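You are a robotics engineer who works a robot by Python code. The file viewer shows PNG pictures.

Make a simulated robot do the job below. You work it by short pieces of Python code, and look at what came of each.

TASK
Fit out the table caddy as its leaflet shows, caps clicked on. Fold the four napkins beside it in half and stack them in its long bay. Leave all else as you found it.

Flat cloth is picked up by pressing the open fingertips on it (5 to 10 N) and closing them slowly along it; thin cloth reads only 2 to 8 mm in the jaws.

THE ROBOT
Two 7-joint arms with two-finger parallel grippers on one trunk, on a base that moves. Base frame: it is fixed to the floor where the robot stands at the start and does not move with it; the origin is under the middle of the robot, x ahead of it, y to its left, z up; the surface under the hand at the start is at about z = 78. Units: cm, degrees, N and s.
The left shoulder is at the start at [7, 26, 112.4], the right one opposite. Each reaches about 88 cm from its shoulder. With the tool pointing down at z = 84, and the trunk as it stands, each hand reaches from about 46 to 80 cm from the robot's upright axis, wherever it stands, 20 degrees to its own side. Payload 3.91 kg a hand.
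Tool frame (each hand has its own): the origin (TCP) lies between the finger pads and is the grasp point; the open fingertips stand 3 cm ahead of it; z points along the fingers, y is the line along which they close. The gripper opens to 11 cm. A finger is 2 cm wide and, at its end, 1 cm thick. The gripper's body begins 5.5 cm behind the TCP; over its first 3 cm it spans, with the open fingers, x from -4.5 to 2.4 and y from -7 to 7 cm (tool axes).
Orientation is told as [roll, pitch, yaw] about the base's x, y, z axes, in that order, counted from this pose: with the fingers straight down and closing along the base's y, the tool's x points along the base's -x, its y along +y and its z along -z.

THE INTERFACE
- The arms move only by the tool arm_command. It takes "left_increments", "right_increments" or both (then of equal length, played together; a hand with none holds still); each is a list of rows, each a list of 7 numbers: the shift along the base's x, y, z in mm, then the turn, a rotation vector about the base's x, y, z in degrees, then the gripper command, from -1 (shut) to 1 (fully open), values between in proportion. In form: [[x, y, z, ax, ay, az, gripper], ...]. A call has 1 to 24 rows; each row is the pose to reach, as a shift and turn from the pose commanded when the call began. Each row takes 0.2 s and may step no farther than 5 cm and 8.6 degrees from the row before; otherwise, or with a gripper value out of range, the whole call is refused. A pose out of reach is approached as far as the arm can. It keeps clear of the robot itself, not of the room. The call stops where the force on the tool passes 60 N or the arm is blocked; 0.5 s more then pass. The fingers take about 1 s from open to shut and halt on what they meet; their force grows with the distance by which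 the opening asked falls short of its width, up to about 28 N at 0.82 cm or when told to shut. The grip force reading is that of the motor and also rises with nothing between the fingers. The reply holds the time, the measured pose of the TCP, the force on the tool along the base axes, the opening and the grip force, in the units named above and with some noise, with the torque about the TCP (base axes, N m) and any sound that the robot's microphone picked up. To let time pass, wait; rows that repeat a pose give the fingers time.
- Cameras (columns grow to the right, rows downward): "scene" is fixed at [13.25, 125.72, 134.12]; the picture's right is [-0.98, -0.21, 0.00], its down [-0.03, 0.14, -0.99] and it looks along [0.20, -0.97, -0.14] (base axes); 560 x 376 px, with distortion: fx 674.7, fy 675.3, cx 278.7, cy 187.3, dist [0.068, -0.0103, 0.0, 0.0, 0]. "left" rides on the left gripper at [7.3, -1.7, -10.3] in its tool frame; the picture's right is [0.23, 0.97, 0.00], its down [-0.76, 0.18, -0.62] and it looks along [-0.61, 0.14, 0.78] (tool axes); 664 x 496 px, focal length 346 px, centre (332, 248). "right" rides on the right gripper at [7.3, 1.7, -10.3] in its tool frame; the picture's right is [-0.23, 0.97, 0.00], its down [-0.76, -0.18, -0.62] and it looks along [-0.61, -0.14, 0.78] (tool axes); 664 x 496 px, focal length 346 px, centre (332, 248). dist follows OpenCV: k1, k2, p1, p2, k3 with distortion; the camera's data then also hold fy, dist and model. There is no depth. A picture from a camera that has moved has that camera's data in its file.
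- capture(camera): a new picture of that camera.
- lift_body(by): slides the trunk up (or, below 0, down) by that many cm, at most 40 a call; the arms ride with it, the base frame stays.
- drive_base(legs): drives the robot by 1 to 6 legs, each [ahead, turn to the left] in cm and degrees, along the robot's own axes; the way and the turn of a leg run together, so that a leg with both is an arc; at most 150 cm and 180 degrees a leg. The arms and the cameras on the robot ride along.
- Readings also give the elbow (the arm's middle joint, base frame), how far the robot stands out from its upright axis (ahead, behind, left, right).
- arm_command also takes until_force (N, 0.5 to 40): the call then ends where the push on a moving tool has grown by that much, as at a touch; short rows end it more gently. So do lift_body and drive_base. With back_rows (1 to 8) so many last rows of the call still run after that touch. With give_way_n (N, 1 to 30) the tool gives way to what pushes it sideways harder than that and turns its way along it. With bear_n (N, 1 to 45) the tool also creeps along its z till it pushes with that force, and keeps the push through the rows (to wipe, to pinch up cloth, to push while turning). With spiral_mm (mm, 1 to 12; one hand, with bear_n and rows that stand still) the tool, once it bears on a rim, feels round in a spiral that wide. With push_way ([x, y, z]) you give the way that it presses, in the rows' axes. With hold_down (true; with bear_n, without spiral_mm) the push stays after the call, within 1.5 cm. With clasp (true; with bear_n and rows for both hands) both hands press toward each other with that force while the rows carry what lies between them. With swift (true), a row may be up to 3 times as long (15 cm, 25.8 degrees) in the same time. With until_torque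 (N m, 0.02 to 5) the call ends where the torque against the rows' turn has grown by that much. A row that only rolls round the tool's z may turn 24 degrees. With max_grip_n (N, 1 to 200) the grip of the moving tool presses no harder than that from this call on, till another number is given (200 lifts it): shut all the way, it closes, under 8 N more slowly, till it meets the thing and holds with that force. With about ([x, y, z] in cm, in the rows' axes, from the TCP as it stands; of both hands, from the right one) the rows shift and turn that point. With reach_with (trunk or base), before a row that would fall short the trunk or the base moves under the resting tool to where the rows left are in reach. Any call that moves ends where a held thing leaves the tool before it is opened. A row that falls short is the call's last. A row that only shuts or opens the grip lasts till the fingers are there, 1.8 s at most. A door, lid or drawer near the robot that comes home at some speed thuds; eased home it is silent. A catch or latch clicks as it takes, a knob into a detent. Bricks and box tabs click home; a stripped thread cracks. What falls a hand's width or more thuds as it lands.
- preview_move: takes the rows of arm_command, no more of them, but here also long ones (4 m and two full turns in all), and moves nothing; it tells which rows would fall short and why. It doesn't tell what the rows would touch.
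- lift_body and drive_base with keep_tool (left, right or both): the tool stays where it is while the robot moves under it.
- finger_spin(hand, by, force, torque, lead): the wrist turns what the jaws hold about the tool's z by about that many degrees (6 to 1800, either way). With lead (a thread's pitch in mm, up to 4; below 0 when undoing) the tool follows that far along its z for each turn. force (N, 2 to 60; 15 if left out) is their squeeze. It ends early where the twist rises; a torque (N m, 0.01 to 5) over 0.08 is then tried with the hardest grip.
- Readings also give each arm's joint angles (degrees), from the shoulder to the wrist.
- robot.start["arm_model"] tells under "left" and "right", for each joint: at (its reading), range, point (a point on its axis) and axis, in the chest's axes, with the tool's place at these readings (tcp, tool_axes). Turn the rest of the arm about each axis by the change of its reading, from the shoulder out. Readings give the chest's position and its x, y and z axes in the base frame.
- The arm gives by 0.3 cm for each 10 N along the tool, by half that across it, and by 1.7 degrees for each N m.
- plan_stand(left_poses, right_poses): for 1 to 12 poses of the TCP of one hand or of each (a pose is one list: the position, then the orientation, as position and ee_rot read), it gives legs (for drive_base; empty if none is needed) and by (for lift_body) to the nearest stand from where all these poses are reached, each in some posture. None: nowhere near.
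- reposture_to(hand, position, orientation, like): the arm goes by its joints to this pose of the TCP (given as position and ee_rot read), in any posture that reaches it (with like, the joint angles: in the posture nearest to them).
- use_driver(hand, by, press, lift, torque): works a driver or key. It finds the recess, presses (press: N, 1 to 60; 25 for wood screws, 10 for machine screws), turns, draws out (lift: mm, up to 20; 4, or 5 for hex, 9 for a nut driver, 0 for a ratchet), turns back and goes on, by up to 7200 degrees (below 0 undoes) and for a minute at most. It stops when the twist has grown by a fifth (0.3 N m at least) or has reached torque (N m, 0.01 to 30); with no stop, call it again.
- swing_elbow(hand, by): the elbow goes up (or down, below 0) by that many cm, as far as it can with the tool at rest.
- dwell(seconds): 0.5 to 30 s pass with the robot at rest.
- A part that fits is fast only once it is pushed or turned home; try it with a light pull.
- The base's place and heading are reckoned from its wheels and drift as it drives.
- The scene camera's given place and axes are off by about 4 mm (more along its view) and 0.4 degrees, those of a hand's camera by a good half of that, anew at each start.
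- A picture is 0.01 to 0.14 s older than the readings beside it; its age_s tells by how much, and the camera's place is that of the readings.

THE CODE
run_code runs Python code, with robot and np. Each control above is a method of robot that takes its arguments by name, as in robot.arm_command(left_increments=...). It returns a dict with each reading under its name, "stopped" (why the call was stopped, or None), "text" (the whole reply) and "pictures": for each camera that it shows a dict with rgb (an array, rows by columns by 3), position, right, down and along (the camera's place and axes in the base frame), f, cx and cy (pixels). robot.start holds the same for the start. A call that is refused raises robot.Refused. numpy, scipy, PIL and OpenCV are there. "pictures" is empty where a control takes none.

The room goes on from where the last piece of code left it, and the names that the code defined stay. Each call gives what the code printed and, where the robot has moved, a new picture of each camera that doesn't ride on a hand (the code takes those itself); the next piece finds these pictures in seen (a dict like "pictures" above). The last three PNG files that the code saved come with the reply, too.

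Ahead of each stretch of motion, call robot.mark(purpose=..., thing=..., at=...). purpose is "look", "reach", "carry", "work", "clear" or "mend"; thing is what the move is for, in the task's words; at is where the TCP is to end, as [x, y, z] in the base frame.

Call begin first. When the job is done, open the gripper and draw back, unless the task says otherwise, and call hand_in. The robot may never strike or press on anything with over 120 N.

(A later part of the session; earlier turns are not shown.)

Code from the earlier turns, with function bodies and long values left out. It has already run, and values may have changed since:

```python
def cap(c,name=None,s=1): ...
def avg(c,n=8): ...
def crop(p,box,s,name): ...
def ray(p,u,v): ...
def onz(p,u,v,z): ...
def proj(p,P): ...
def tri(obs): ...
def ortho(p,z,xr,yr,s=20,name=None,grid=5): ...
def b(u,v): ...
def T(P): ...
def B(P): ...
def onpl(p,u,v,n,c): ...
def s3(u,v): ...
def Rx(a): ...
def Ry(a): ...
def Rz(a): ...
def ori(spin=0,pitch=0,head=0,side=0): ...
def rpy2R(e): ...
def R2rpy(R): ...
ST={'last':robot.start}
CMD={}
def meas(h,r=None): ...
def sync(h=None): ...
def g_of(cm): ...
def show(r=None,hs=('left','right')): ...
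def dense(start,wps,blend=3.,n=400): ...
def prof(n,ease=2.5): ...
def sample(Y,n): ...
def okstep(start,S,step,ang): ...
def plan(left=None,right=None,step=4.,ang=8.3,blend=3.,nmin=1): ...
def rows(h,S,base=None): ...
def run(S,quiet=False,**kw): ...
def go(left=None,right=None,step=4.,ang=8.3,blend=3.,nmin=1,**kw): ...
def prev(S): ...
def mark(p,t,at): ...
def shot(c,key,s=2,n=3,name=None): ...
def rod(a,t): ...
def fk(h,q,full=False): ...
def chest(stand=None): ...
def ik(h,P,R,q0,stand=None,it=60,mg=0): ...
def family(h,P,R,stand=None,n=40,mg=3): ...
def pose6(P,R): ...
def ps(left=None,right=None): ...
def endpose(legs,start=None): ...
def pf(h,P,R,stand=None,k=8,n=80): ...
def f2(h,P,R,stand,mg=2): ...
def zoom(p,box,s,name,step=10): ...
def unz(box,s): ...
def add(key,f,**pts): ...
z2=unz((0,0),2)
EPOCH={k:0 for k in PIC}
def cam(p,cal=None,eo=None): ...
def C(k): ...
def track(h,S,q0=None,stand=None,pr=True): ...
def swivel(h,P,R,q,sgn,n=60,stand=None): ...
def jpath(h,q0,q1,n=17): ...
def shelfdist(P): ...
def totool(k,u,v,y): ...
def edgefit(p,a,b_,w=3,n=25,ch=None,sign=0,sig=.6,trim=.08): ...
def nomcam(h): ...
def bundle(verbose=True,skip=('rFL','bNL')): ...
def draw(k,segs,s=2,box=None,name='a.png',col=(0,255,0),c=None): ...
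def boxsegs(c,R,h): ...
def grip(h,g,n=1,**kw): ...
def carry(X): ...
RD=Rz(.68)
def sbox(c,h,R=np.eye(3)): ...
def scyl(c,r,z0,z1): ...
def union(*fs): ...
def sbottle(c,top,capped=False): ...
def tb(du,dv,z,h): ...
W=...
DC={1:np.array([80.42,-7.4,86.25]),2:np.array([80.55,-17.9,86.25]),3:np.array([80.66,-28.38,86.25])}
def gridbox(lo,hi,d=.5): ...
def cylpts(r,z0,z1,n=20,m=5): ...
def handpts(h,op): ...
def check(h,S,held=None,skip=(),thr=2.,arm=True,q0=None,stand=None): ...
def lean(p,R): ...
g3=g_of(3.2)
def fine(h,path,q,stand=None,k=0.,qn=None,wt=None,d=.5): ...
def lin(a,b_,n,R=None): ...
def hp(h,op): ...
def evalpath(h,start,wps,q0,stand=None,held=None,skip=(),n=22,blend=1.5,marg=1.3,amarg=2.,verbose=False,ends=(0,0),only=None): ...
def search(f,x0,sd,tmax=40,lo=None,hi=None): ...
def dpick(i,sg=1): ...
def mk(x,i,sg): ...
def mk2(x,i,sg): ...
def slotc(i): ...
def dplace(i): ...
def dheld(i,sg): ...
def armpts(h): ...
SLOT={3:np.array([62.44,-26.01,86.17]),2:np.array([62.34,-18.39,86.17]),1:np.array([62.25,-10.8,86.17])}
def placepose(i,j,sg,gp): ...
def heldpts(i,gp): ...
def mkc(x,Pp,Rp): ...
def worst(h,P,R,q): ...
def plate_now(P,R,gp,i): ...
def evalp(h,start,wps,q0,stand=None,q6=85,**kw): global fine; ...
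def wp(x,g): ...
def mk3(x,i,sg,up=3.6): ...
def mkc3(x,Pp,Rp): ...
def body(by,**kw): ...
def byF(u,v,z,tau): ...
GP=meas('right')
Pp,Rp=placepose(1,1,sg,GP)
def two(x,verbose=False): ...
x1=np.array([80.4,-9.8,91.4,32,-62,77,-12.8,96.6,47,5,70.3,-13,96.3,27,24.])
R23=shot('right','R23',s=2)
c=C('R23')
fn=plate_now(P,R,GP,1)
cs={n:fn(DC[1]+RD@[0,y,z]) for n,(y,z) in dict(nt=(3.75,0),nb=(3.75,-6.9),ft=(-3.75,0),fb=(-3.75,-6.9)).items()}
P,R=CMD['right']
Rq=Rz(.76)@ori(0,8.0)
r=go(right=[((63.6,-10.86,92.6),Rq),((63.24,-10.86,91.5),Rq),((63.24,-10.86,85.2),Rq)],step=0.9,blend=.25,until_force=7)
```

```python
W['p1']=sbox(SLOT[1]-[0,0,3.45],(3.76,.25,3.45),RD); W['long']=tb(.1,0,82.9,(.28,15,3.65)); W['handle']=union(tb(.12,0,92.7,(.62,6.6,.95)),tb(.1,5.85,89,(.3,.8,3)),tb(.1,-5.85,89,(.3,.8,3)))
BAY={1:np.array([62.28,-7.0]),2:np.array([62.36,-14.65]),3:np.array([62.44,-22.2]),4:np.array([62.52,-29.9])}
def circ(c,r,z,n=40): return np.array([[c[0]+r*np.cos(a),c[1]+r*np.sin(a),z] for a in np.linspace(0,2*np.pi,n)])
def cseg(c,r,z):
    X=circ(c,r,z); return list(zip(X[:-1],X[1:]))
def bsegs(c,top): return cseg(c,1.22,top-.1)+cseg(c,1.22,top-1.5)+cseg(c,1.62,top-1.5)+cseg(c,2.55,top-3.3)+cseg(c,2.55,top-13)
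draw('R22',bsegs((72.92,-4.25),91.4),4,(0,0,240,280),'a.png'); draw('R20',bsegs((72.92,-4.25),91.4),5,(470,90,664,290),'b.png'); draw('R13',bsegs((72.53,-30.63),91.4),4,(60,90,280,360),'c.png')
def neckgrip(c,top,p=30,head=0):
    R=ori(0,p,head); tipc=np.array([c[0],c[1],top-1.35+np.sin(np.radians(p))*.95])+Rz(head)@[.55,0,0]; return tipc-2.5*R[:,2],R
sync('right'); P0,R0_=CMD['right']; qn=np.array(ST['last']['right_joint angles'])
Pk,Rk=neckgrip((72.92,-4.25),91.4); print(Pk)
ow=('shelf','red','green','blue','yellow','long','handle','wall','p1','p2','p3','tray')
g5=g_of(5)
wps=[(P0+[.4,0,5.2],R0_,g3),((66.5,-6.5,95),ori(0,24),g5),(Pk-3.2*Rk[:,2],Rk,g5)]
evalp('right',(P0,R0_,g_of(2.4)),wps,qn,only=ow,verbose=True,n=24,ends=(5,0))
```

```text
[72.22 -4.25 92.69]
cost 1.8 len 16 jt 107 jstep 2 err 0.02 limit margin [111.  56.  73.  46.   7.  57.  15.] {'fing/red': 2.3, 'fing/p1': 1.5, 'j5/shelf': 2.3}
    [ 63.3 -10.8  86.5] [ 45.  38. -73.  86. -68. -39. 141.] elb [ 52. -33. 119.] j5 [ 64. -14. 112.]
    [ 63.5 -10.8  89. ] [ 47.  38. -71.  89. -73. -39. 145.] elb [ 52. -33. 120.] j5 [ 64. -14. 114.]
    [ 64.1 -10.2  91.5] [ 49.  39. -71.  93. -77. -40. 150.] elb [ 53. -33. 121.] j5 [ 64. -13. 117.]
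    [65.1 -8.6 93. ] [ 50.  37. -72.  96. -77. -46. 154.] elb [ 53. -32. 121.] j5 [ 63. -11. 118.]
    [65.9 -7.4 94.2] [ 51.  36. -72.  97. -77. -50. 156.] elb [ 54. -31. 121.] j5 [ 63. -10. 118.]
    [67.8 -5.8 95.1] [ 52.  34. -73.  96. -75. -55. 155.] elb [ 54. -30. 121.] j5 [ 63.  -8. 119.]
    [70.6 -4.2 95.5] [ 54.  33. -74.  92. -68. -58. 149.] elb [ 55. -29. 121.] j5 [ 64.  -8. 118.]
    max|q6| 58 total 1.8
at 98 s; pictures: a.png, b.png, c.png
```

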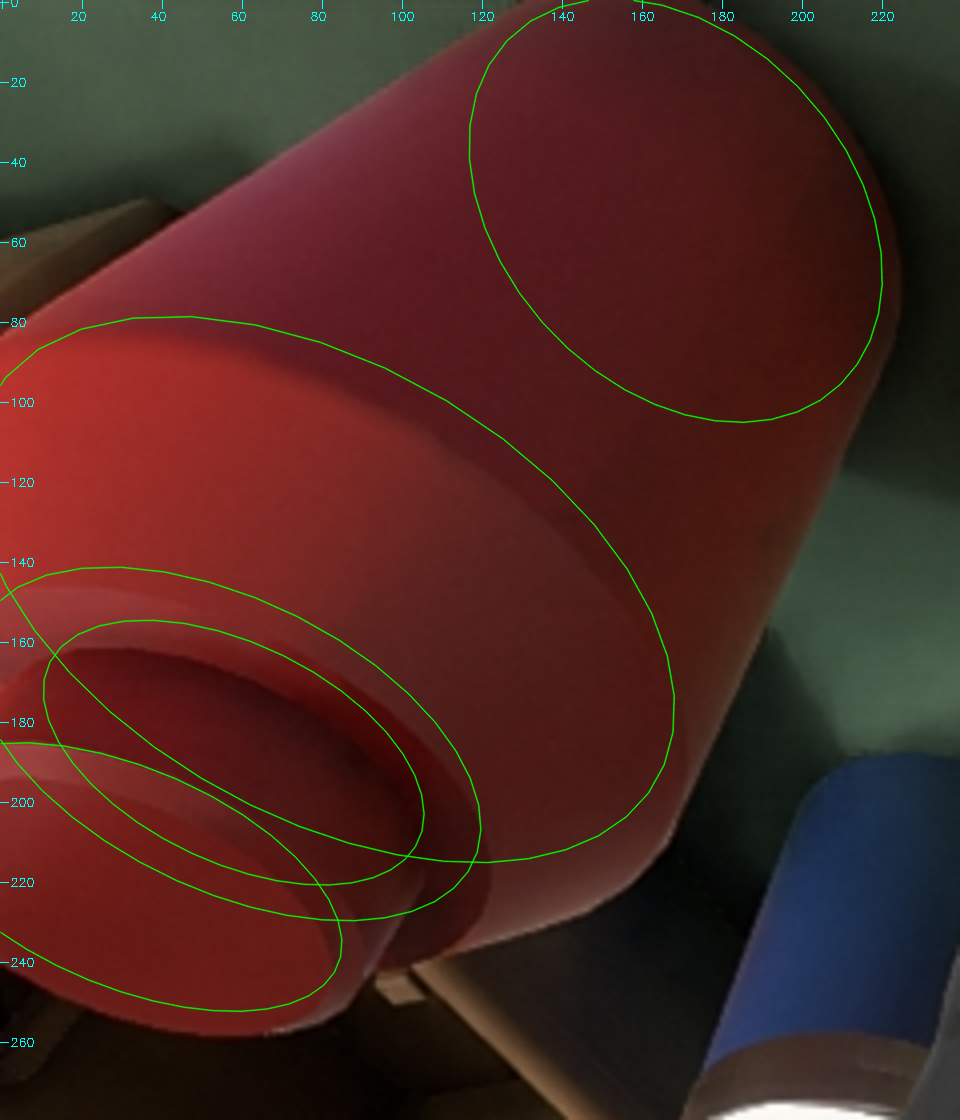

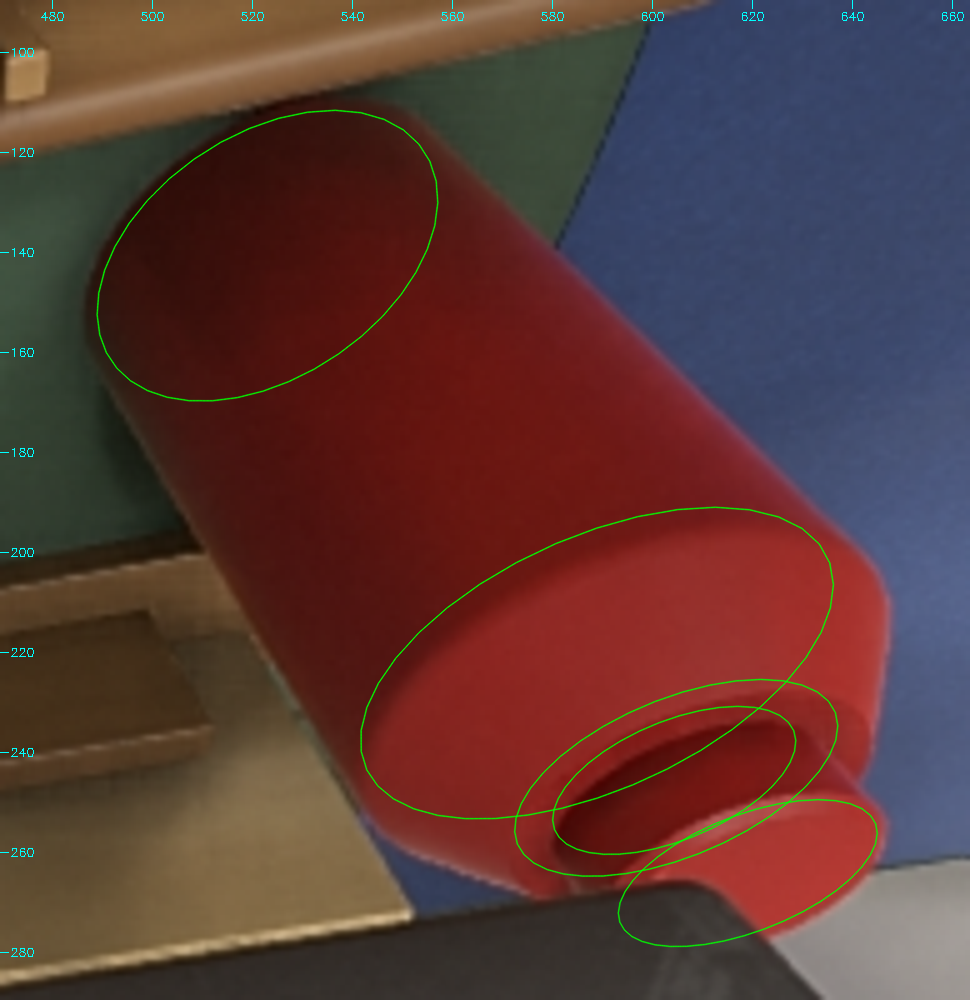

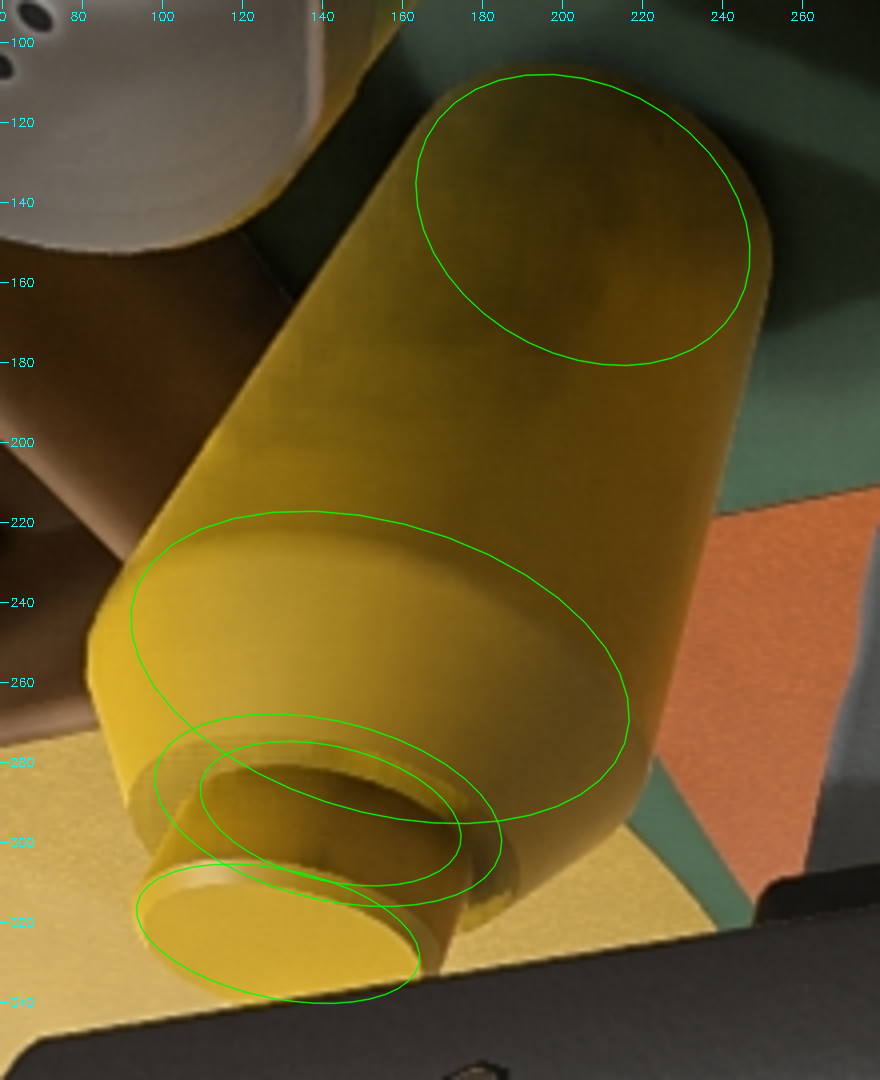

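```python
def sbottle(c,top,capped=False):
    fs=[scyl(c,2.75,top-13.0,top-2.9),scyl(c,2.3,top-4,top-2.1),scyl(c,1.8,top-4,top-1.25),scyl(c,1.3,top-2,top)]
    if capped: fs+=[scyl(c,1.85,top-1.2,top+.6),scyl(c,.65,top,top+2.9)]
    return union(*fs)
def bsegs(c,top): return cseg(c,1.15,top)+cseg(c,1.3,top-.15)+cseg(c,1.3,top-1.25)+cseg(c,1.8,top-1.25)+cseg(c,2.75,top-2.85)
W['red']=sbottle((72.92,-4.3),91.4); W['yellow']=sbottle((72.53,-30.63),91.4)
def neckgrip(c,top,p=30,head=0):
    R=ori(0,p,head); tipc=np.array([c[0],c[1],top-1.1+np.sin(np.radians(p))*.95])+Rz(head)@[.62,0,0]; return tipc-2.5*R[:,2],R
Pk,Rk=neckgrip((72.92,-4.3),91.4)
mark('clear','short divider of the table caddy',P0+[.4,0,5.2])
grip('right',g_of(2.4),quiet=True)
mark('reach','red bottle',Pk)
wps=[(P0+[.4,0,5.2],R0_,g3),((66.3,-6.5,94.6),ori(0,25),g5),(Pk+[-1.8,0,2.2],Rk,g5)]
r=go(right=wps,blend=1.5,step=3); print(armpts('right')[3:6])
R25=shot('right','R25',s=0); EPOCH['R25']=1
draw('R25',bsegs((72.92,-4.3),91.4),4,(180,20,480,280),'a.png');
```

```text
t 101.1 stopped: None
  right uvz [70.57 -4.32 95.15] rpy [ -0.4 -30.1  -0.1] F [-0.38 -0.12  0.6 ] M [0.   0.   0.02] open 5.03 grip 0.1 elbow [ 54.83 -28.82 121.5 ] q [54.1, 32.6, -75.2, 91.8, -67.8, -57.6, 149.4]
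  | right joints allow a turn about the tool's z of: [210.0, -360.0]
  | stops so far: 1
[[ 54.82 -28.79 121.51]
 [ 63.79  -7.44 118.04]
 [ 61.02  -4.14 111.6 ]]
at 101 s; pictures: scene, a.png
```

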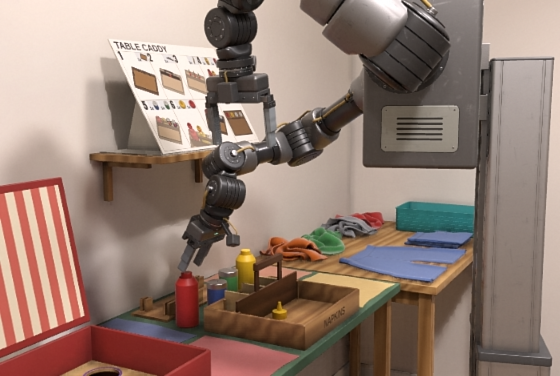

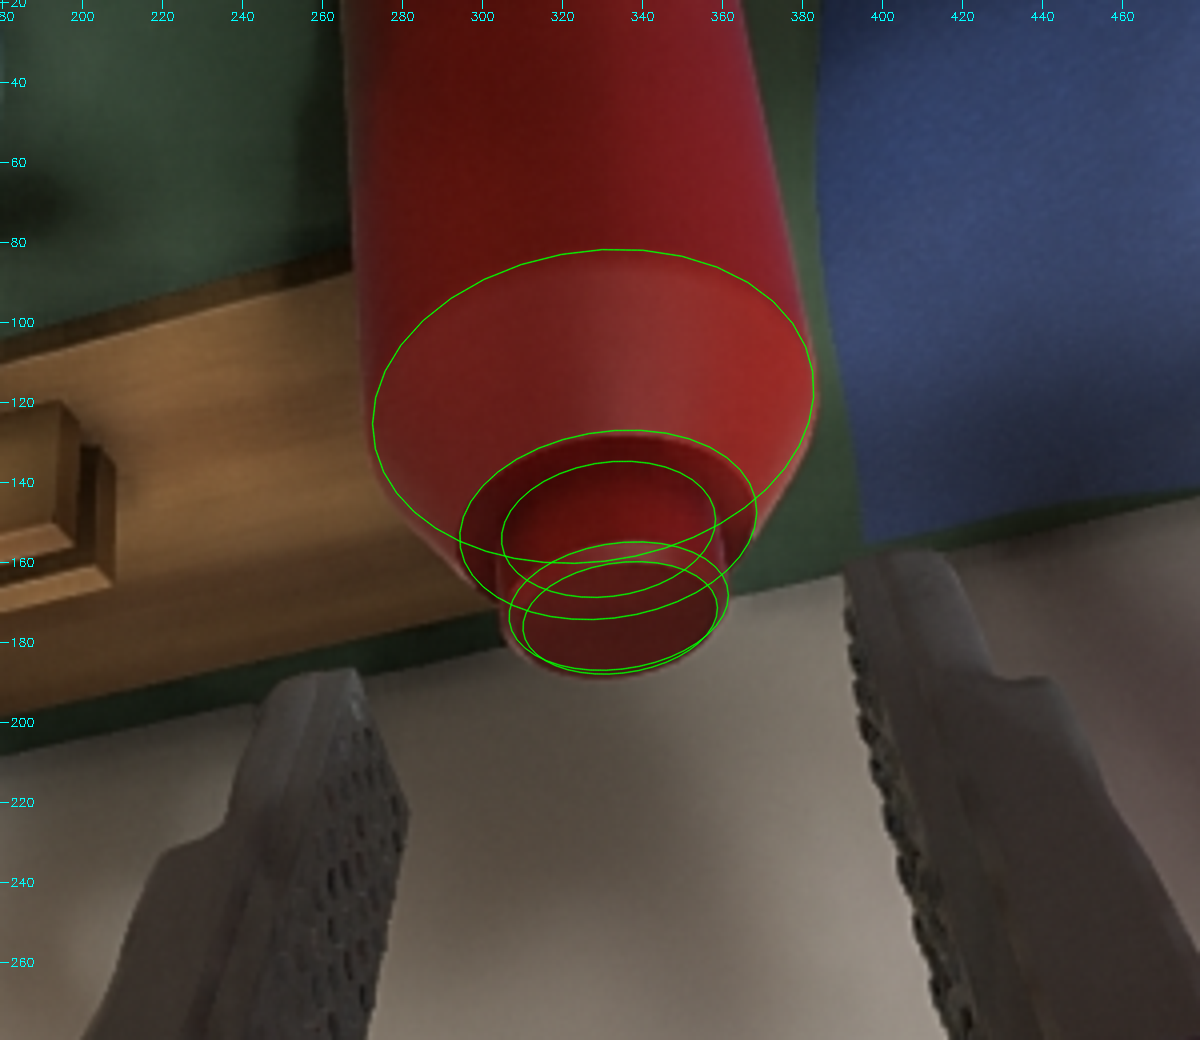

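```python
sync('right'); Pk,Rk=neckgrip((72.92,-4.33),91.4)
r=go(right=[(Pk,Rk,g_of(4.4))],step=1.2,until_force=4)
grip('right',-1,max_grip_n=20)
GP=meas('right'); RB=np.array([72.92,GP[0][1],91.4])
Pp=GP[0]+np.r_[BAY[1]-RB[:2],0.92]; mark('carry','red bottle',Pp)
r=go(right=[(Pk+[-.5,-.1,2.0],Rk)],step=1.2)
R26=shot('right','R26',s=2); EPOCH['R26']=1
```

```text
t 102.9 stopped: None
  right uvz [72.25 -4.28 92.92] rpy [  0.1 -29.8   0.1] F [-0.51 -0.05  0.1 ] M [-0.01 -0.06  0.02] open 4.4 grip 0.1 elbow [ 54.61 -28.79 121.1 ] q [53.6, 32.6, -77.5, 86.3, -57.1, -54.7, 139.7]
  | right joints allow a turn about the tool's z of: [200.0, -350.0]
  | stops so far: 1
t 104.1 stopped: None
  right uvz [72.28 -4.27 93.1 ] rpy [  0.1 -30.1  -0. ] F [0.58 0.5  4.7 ] M [-0.06 -0.06  0.05] open 2.66 grip 19.1 elbow [ 54.64 -28.88 121.2 ] q [53.6, 32.6, -77.4, 86.5, -57.1, -55.0, 139.7]
  | right joints allow a turn about the tool's z of: [200.0, -350.0]
  | stops so far: 1
t 105.0 stopped: None
  right uvz [71.75 -4.38 94.94] rpy [  0.1 -30.   -0. ] F [-0.28  0.23 -2.9 ] M [-0.03  0.    0.  ] open 2.63 grip 18.1 elbow [ 55.01 -29.08 122.  ] q [54.7, 33.1, -76.2, 89.7, -63.3, -55.6, 145.1]
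  | right joints allow a turn about the tool's z of: [210.0, -350.0]
  | stops so far: 1
at 105 s; pictures: scene, R26.png
```

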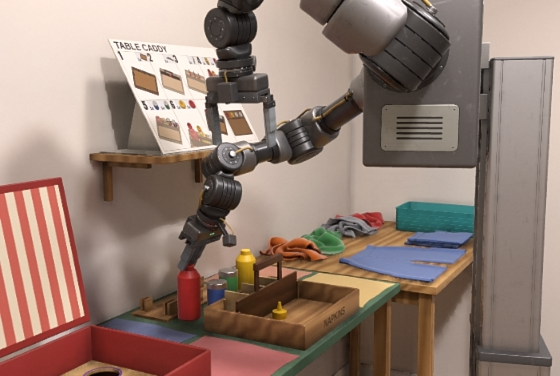

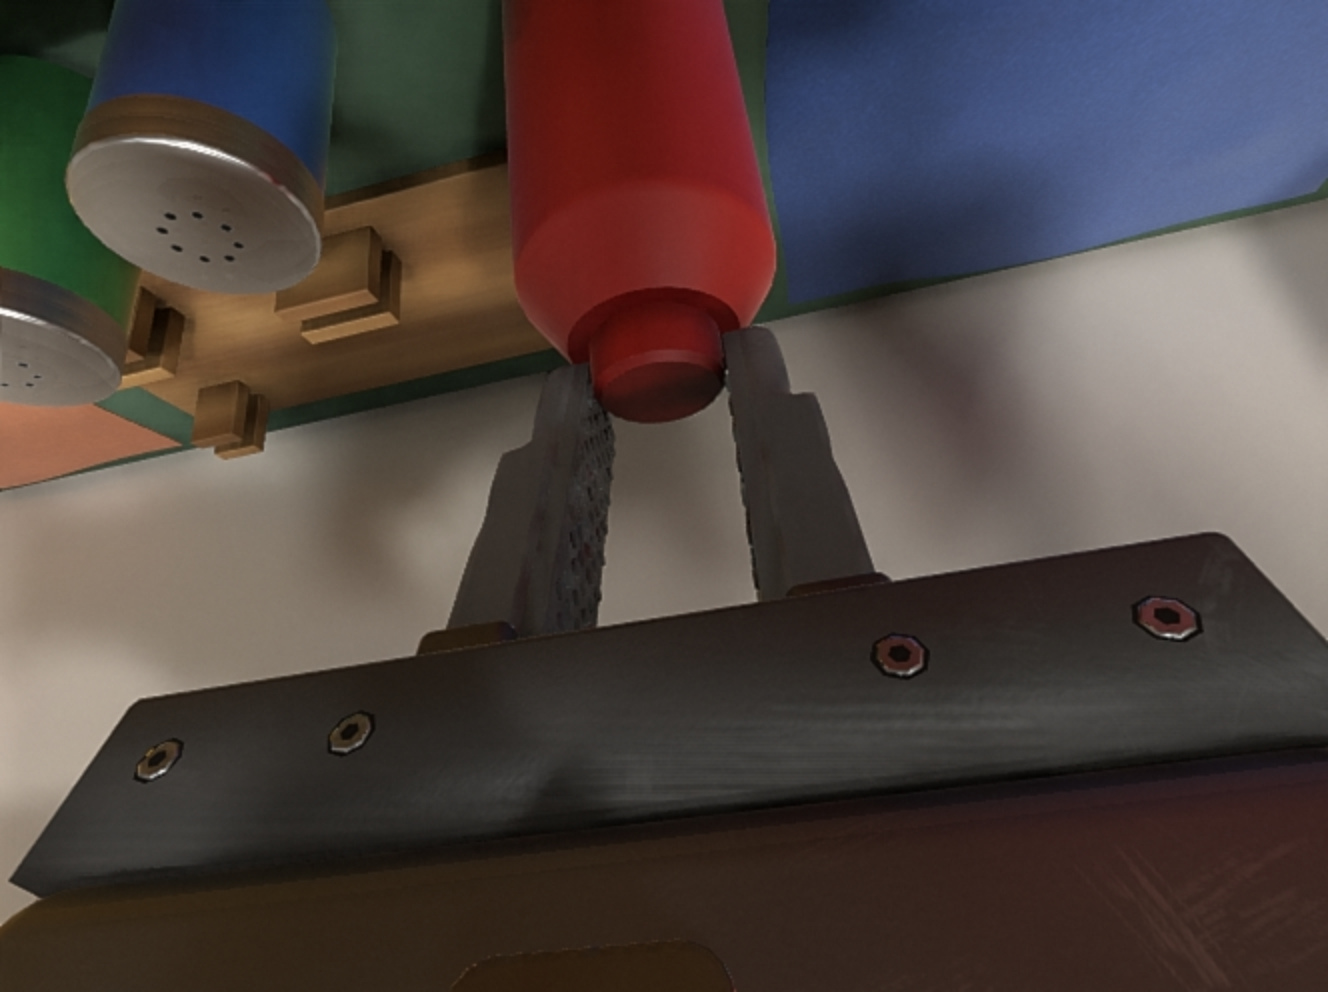

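```python
def heldcyl(c,top,gp,r=2.8,h=13,neck=True):
    X=np.vstack([cylpts(r,top-h,top-(2.9 if neck else 0),24,12),cylpts(1.3,top-1,top,12,2)])+[c[0],c[1],0]; return (X-gp[0])@gp[1],2.6 if neck else 2*r
def at(gp,c0,c,dz,head=0):
    Q=Rz(head); o=np.array([c0[0],c0[1],0]); return np.array([c[0],c[1],dz])+Q@(gp[0]-o),Q@gp[1]
del W['red']; ow=tuple(w for w in ow if w!='red'); HE=heldcyl(RB,91.4,GP)
sync('right'); qn=np.array(ST['last']['right_joint angles'])
for hd in(0,20):
    wps=[at(GP,RB,(70.7,-5.5),7.6,hd*.5),at(GP,RB,(66,-6.7),8.3,hd*.8),at(GP,RB,BAY[1],7.6,hd),at(GP,RB,BAY[1],6.6,hd)]
    evalp('right',(*CMD['right'],-1),[(*w,-1) for w in wps],qn,held=HE,only=ow,verbose=True,n=24,blend=1.2)
```

```text
cost 35.4 len 15 jt 128 jstep 4 err 2.34 limit margin [107.  56.  66.  27.   1.  56.   1.] {'held/tray': 1.1, 'held/long': 1.1, 'held/p1': 0.7, 'j5/shelf': 1.7, 'fore/shelf': 4.9}
    [71.6 -4.5 95.6] [ 55.  33. -76.  91. -66. -56. 147.] elb [ 55. -29. 122.] j5 [ 65.  -8. 119.]
    [71.  -4.9 97.5] [ 56.  34. -74.  94. -73. -56. 153.] elb [ 55. -29. 123.] j5 [ 64.  -8. 121.]
    [ 70.2  -5.4 100.1] [ 58.  34. -73.  99. -82. -55. 161.] elb [ 56. -30. 124.] j5 [ 64.  -7. 123.]
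    [ 68.1  -6.  101. ] [ 63.  36. -81. 105. -83. -53. 171.] elb [ 57. -30. 126.] j5 [ 62.  -7. 124.]
    [ 66.1  -6.5 101.3] [ 61.  38. -80. 110. -83. -53. 171.] elb [ 56. -32. 126.] j5 [ 60.  -9. 124.]
    [ 63.4  -6.9 101. ] [ 57.  40. -77. 115. -83. -56. 171.] elb [ 55. -33. 124.] j5 [ 58. -10. 124.]
    [61.6 -7.  99.7] [ 53.  40. -76. 116. -83. -59. 171.] elb [ 54. -34. 123.] j5 [ 57. -10. 122.]
    max|q6| 59 total 35.4
cost 5.5 len 15 jt 88 jstep 3 err 0.01 limit margin [112.  57.  71.  24.   8.  59.  22.] {'held/tray': 1.1, 'held/long': 1.1, 'held/p1': 0.8, 'j5/shelf': 1.7, 'fore/shelf': 4.9}
    [71.6 -4.5 95.6] [ 55.  34. -76.  91. -64. -55. 145.] elb [ 55. -29. 122.] j5 [ 64.  -8. 118.]
    [71.  -4.9 97.5] [ 56.  36. -75.  96. -68. -54. 146.] elb [ 55. -31. 123.] j5 [ 64.  -9. 121.]
    [ 70.2  -5.5 100.1] [ 58.  38. -74. 102. -72. -52. 146.] elb [ 55. -32. 125.] j5 [ 63. -10. 123.]
    [ 68.1  -6.2 101. ] [ 58.  41. -74. 108. -74. -52. 148.] elb [ 55. -33. 125.] j5 [ 61. -11. 124.]
    [ 66.1  -6.7 101.3] [ 57.  42. -75. 113. -75. -52. 149.] elb [ 55. -35. 125.] j5 [ 60. -12. 124.]
    [ 63.4  -7.1 101. ] [ 56.  44. -76. 118. -76. -54. 150.] elb [ 54. -35. 125.] j5 [ 58. -12. 124.]
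    [61.7 -7.2 99.7] [ 53.  45. -76. 119. -72. -56. 146.] elb [ 53. -36. 124.] j5 [ 56. -13. 123.]
    max|q6| 56 total 5.5
at 105 s; pictures: none, as the robot has not moved
```

```python
r=go(right=wps,blend=1.2,step=2.2); print(armpts('right')[3:6])
R27=shot('right','R27',s=0); EPOCH['R27']=1
P,R=R27['pose']; cb=P+R@GP[1].T@(RB-GP[0]); print('neck top',cb)
sg_=bsegs(cb,cb[2])+cseg(cb,2.78,cb[2]-12.9)
draw('R27',sg_,2,None,'a.png'); S6=shot('scene','S6',s=0,n=6); draw('S6',sg_,7,(170,215,320,345),'b.png');
```

```text
t 107.4 stopped: None
  right uvz [61.67 -7.26 99.63] rpy [  0.4 -30.1  19.9] F [-0.19 -0.06 -2.7 ] M [-0.01  0.01  0.01] open 2.63 grip 18.4 elbow [ 53.59 -36.23 124.6 ] q [55.7, 45.0, -80.5, 119.7, -69.9, -55.4, 147.0]
  | right joints allow a turn about the tool's z of: [30.0, -330.0]
  | stops so far: 1
[[ 53.65 -36.23 124.62]
 [ 56.22 -13.05 122.56]
 [ 52.75 -10.57 116.08]]
neck top [62.27 -7.03 97.93]
at 107 s; pictures: scene, a.png, b.png
```

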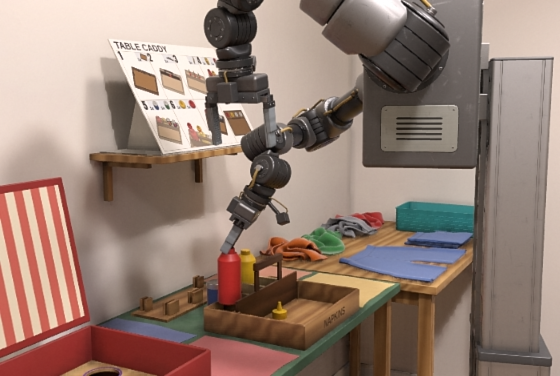

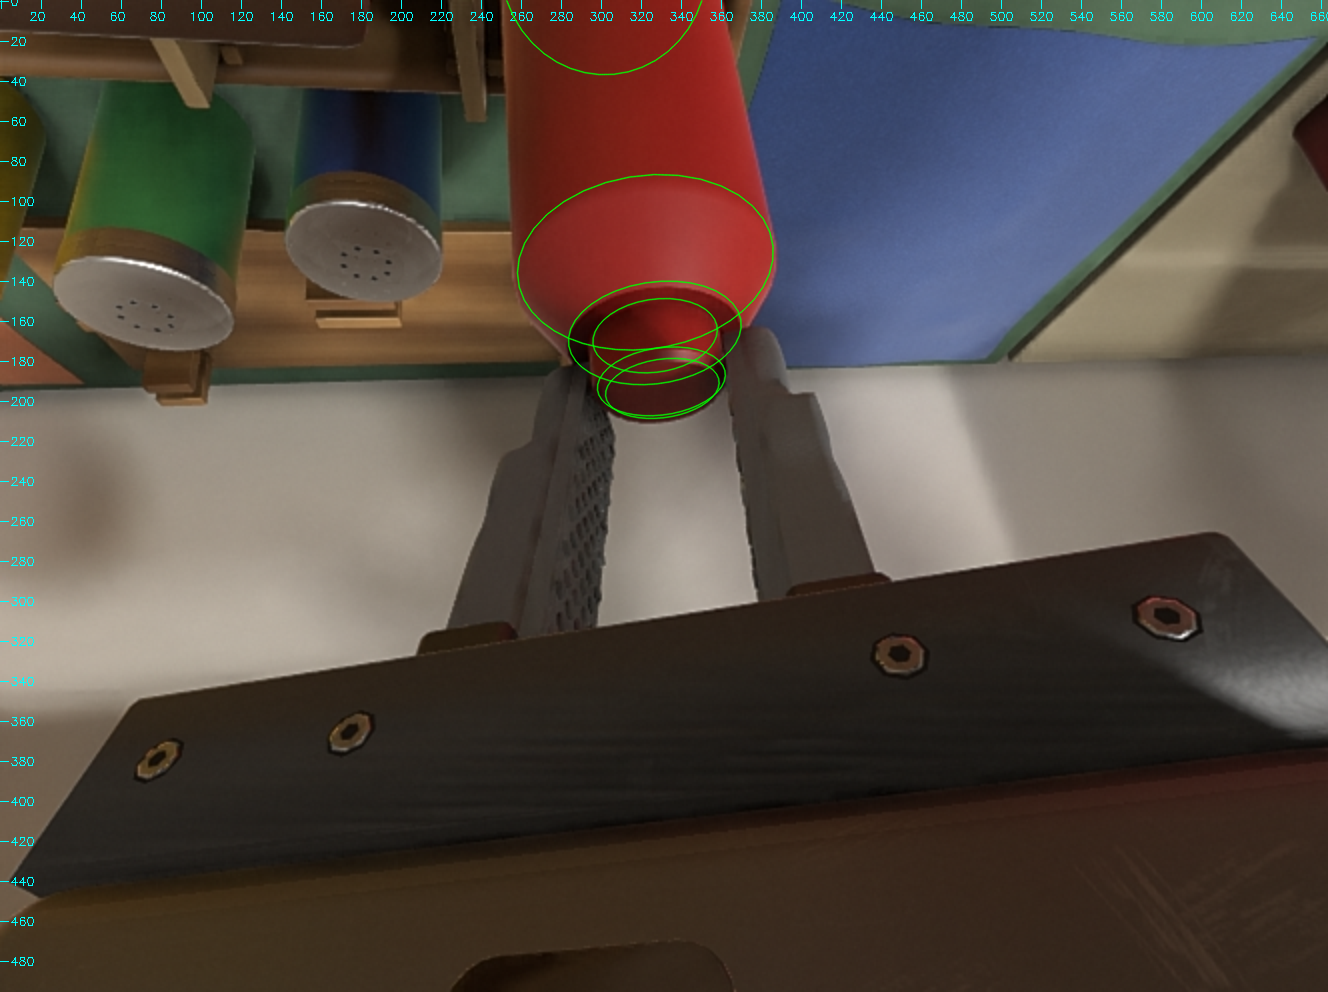

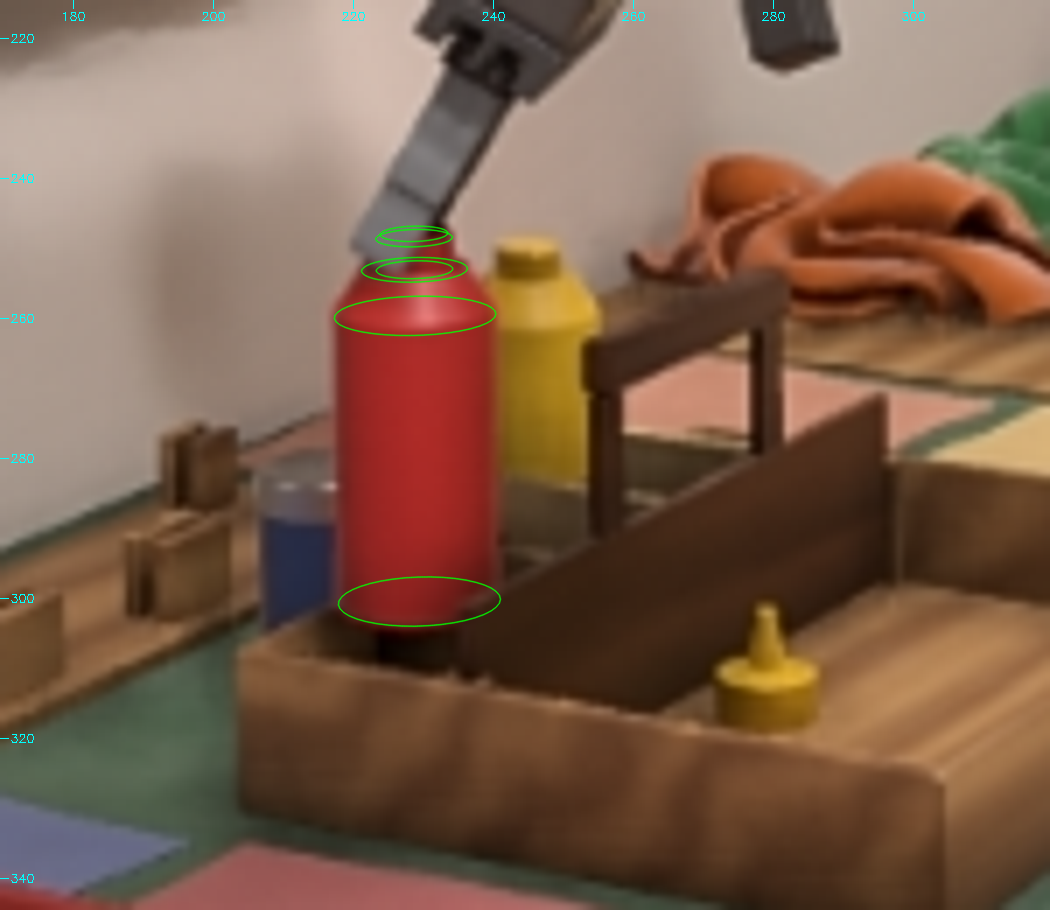

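```python
P,R=CMD['right']
go(right=[([P[0],P[1],95.0],R)],step=2.2,quiet=True)
r=go(right=[([P[0],P[1],93.2],R)],step=.6,until_force=4)
R28=shot('right','R28',s=2); EPOCH['R28']=1
```

```text
t 110.1 stopped: stopped in row 5 (right hand): the force on the tool changed by as much as was asked; the commanded pose now lies on the row's line, as far along as the tool got
  right uvz [61.75 -7.23 93.92] rpy [  0.6 -30.1  19.8] F [-0.32  0.01 -2.1 ] M [0.03 0.01 0.02] open 2.63 grip 18.7 elbow [ 50.97 -37.58 121.4 ] q [47.1, 45.9, -81.1, 112.1, -47.6, -57.4, 124.6]
  | right joints allow a turn about the tool's z of: [220.0, -320.0]
  | stops so far: 1
  | stopped in row 5 (right hand): the force on the tool changed by as much as was asked; the commanded pose now lies on the row's line, as far along as the tool got
at 110 s; pictures: scene, R28.png
```

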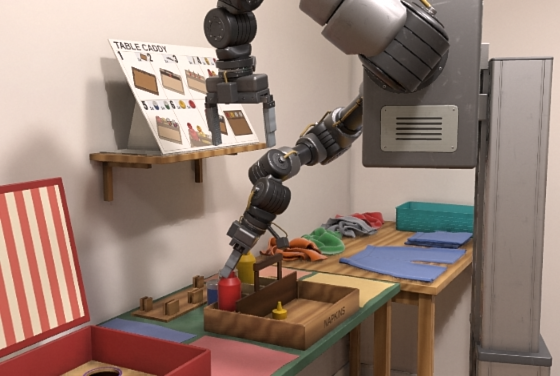

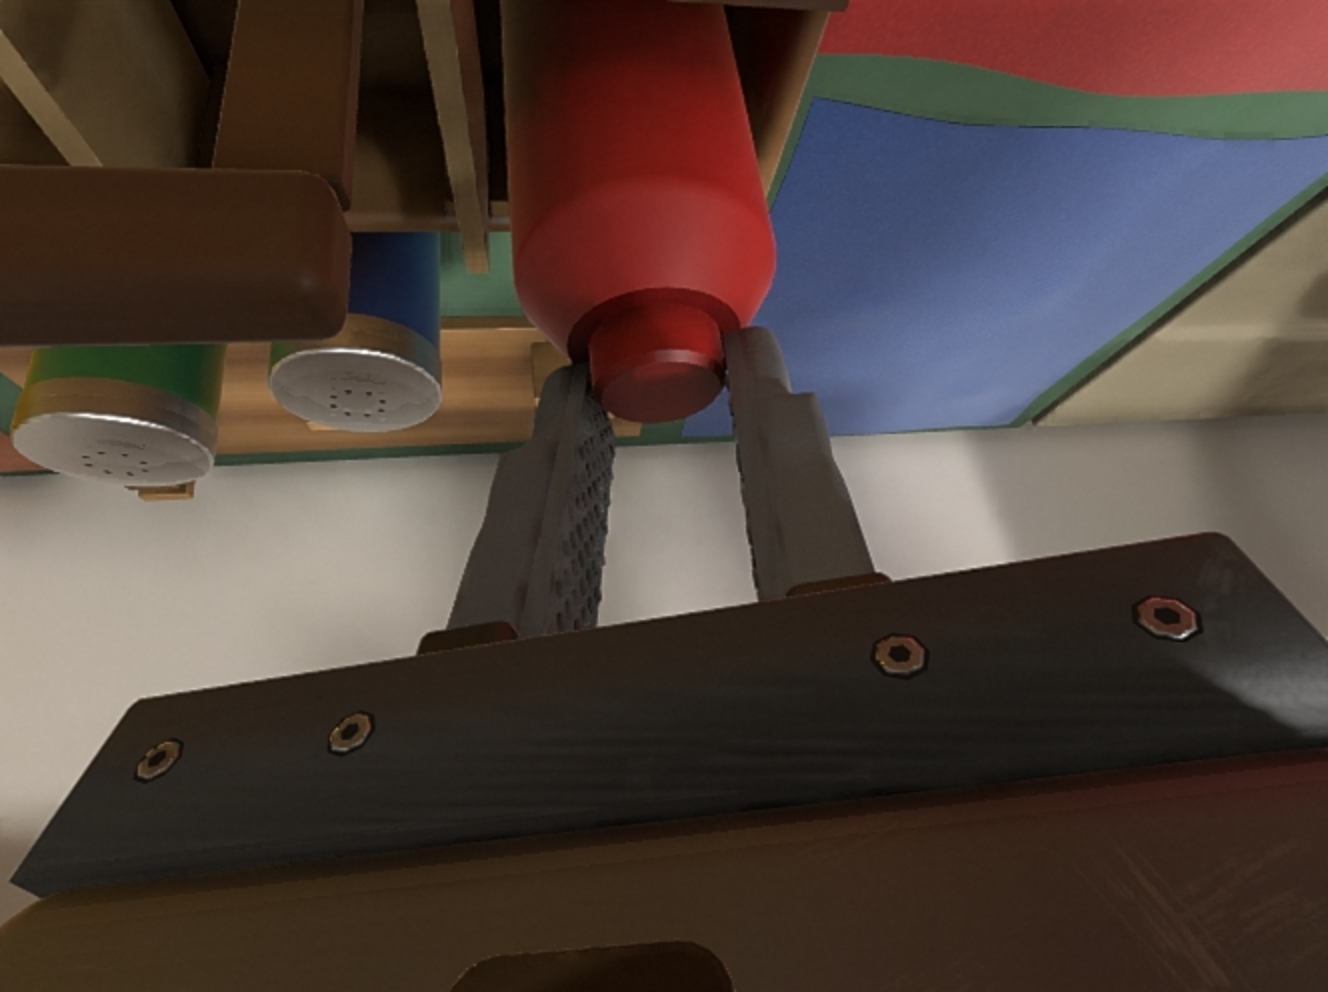

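```python
sync('right'); P0,R0_=CMD['right']; qn=np.array(ST['last']['right_joint angles'])
RBAY=P0+R0_@GP[1].T@(RB-GP[0]); RBAY[2]=92.25; print(RBAY); W['red']=sbottle(RBAY,92.25); ow=ow+('red',)
YB=np.array([72.53,-30.63,91.4]); Pk,Rk=neckgrip(YB,91.5,30,10)
wps=[(P0+[0,0,2.6],R0_,g5),((66.5,-18,96.8),ori(0,30,15),g5),(Pk+[-1.8,-.3,2.2],Rk,g5)]
evalp('right',(P0,R0_,g_of(4.4)),wps,qn,only=ow,verbose=True,n=24,ends=(2,0))
mark('clear','red bottle',P0+[0,0,2.6]); grip('right',g_of(4.6),quiet=True)
mark('reach','yellow bottle',Pk)
r=go(right=wps,blend=1.5,step=3.5); print(armpts('right')[3:6])
R29=shot('right','R29',s=0); EPOCH['R29']=1
draw('R29',bsegs(YB,91.4),4,(180,20,480,280),'a.png');
```

```text
[62.34 -7.   92.25]
cost 2.0 len 27 jt 154 jstep 5 err 0.01 limit margin [109.  69.  67.  29.  28.  58.  40.] {'fing/yellow': 1.7, 'fing/red': 1.5}
    [61.7 -7.2 95.1] [ 48.  46. -80. 114. -52. -57. 129.] elb [ 51. -37. 122.] j5 [ 56. -15. 117.]
    [62.7 -9.3 96.6] [ 50.  49. -79. 115. -55. -55. 131.] elb [ 51. -39. 123.] j5 [ 57. -17. 119.]
    [ 64.6 -13.8  96.7] [ 49.  55. -78. 114. -48. -51. 124.] elb [ 50. -43. 125.] j5 [ 57. -21. 119.]
    [ 66.5 -18.3  96.7] [ 48.  61. -77. 111. -43. -46. 119.] elb [ 48. -45. 127.] j5 [ 58. -26. 119.]
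    [ 67.5 -21.7  96.4] [ 46.  64. -77. 109. -38. -42. 114.] elb [ 47. -47. 128.] j5 [ 58. -29. 119.]
    [ 68.8 -26.4  95.8] [ 45.  68. -77. 105. -33. -36. 110.] elb [ 45. -49. 129.] j5 [ 59. -33. 118.]
    [ 70.1 -31.   95.2] [ 43.  71. -78. 100. -29. -30. 106.] elb [ 44. -50. 130.] j5 [ 59. -37. 118.]
    max|q6| 57 total 2.0
t 113.9 stopped: None
  right uvz [ 70.   -31.01  95.24] rpy [ -0.2 -30.   10.1] F [-0.1  -0.03  0.1 ] M [-0.01 -0.    0.01] open 5.03 grip 0.1 elbow [ 43.69 -50.13 129.8 ] q [41.6, 71.2, -75.0, 99.9, -30.2, -31.0, 105.9]
  | right joints allow a turn about the tool's z of: [70.0, -290.0]
  | stops so far: 1
[[ 43.7  -50.1  129.79]
 [ 58.95 -36.78 118.04]
 [ 60.64 -32.61 111.72]]
at 114 s; pictures: scene, a.png
```

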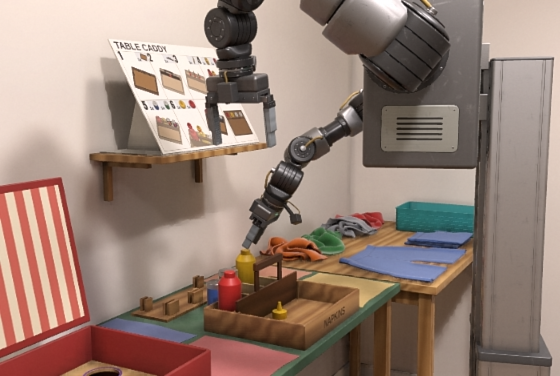

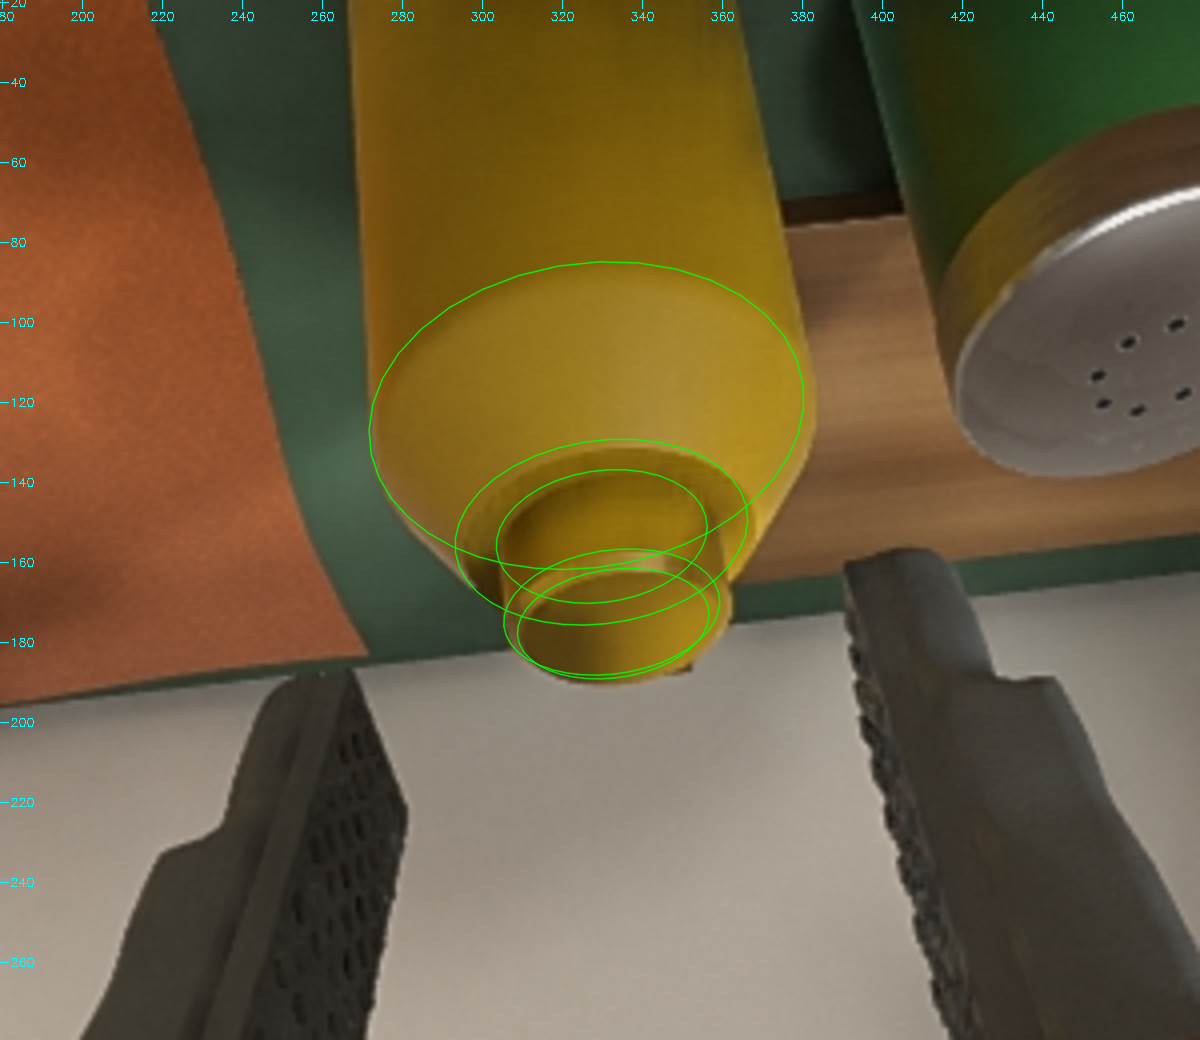

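```python
sync('right'); YB=np.array([72.55,-30.57,91.4]); Pk,Rk=neckgrip(YB,91.52,30,10)
r=go(right=[(Pk,Rk,g_of(4.4))],step=1.3,until_force=4,quiet=True)
r=grip('right',-1,max_grip_n=20)
assert 2.4<r['right_opening']<2.9
GP=meas('right'); del W['yellow']; ow=tuple(w for w in ow if w!='yellow'); HE=heldcyl(YB,91.4,GP); qn=np.array(r['right_joint angles'])
T2=BAY[2]+[.2,0]
wps=[at(GP,YB,(71.8,-30.5),3,0),at(GP,YB,(70.4,-30),8.2,0),at(GP,YB,(65.3,-25),9.3,3),at(GP,YB,(63.2,-16),9.3,6),at(GP,YB,T2,8.6,7),at(GP,YB,T2,7,7)]
evalp('right',(*CMD['right'],-1),[(*w,-1) for w in wps],qn,held=HE,only=ow,verbose=True,n=36,blend=1.2)
mark('carry','yellow bottle',at(GP,YB,T2,.85,7)[0])
S=plan(right=wps,blend=1.2,step=2.4); prev(S)
```

```text
t 117.7 stopped: None
  right uvz [ 71.9  -30.67  93.1 ] rpy [ -0.1 -29.9  10. ] F [-0.66  0.42  0.8 ] M [-0.02 -0.03  0.01] open 2.66 grip 16.7 elbow [ 44.98 -48.57 128.3 ] q [42.9, 67.5, -77.3, 93.3, -28.1, -28.6, 103.7]
  | right joints allow a turn about the tool's z of: [70.0, -290.0]
  | stops so far: 1
cost 11.2 len 28 jt 189 jstep 3 err 0.02 limit margin [109.  72.  69.  19.  19.  62.  30.] {'held/green': 1.6, 'held/tray': 1.1, 'held/long': 1.3, 'held/handle': 1.0, 'held/p3': 0.9, 'held/p2': 0.7, 'held/p1': 0.8, 'held/red': 2.1}
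    [ 71.7 -30.7  93.8] [ 43.  68. -77.  95. -29. -29. 104.] elb [ 45. -49. 129.] j5 [ 60. -36. 117.]
    [ 70.7 -30.4  97.7] [ 46.  72. -75. 102. -35. -31. 109.] elb [ 44. -50. 131.] j5 [ 60. -36. 121.]
    [ 69.  -29.3 101.5] [ 49.  75. -74. 110. -42. -33. 115.] elb [ 44. -51. 133.] j5 [ 59. -35. 124.]
    [ 65.5 -26.  102.2] [ 49.  74. -74. 119. -46. -39. 121.] elb [ 44. -51. 132.] j5 [ 56. -32. 125.]
    [ 64.  -22.5 102.4] [ 51.  70. -75. 122. -52. -44. 127.] elb [ 46. -49. 131.] j5 [ 56. -29. 125.]
    [ 62.9 -17.8 102.4] [ 54.  62. -76. 125. -62. -49. 138.] elb [ 49. -46. 129.] j5 [ 56. -24. 125.]
    [ 61.9 -14.8 100.1] [ 52.  58. -78. 123. -60. -53. 137.] elb [ 50. -43. 127.] j5 [ 56. -21. 123.]
    max|q6| 53 total 11.2
14 rows: every row is in reach
at 118 s; pictures: scene
```

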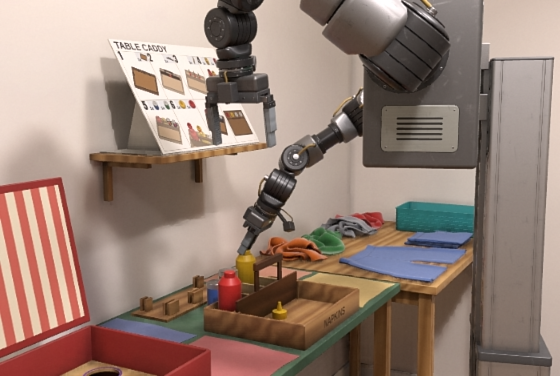

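```python
wps=[at(GP,YB,(72,-30.5),3,0),at(GP,YB,(70.6,-30),8.6,0),at(GP,YB,(65.6,-25),10,3),at(GP,YB,(63.3,-16),9.9,6),at(GP,YB,T2,8.4,7)]
r=go(right=wps,blend=1.2,step=2.4)
R30=shot('right','R30',s=0); EPOCH['R30']=1
P,R=R30['pose']; cb=P+R@GP[1].T@(YB-GP[0]); print('neck top',cb)
sg_=bsegs(cb,cb[2])+cseg(cb,2.78,cb[2]-12.9)
draw('R30',sg_,2,None,'a.png'); S6=shot('scene','S6',s=0,n=6); draw('S6',sg_,7,(170,215,320,345),'b.png');
```

```text
t 120.9 stopped: None
  right uvz [ 61.91 -14.89 101.47] rpy [ -0.5 -30.1  17.2] F [-0.19 -0.06 -2.6 ] M [-0.02  0.03  0.02] open 2.66 grip 16.8 elbow [ 50.3  -43.13 127.5 ] q [53.7, 57.3, -77.3, 125.0, -65.9, -52.3, 142.0]
  | right joints allow a turn about the tool's z of: [30.0, -310.0]
  | stops so far: 1
neck top [ 62.54 -14.72  99.77]
at 121 s; pictures: scene, a.png, b.png
```

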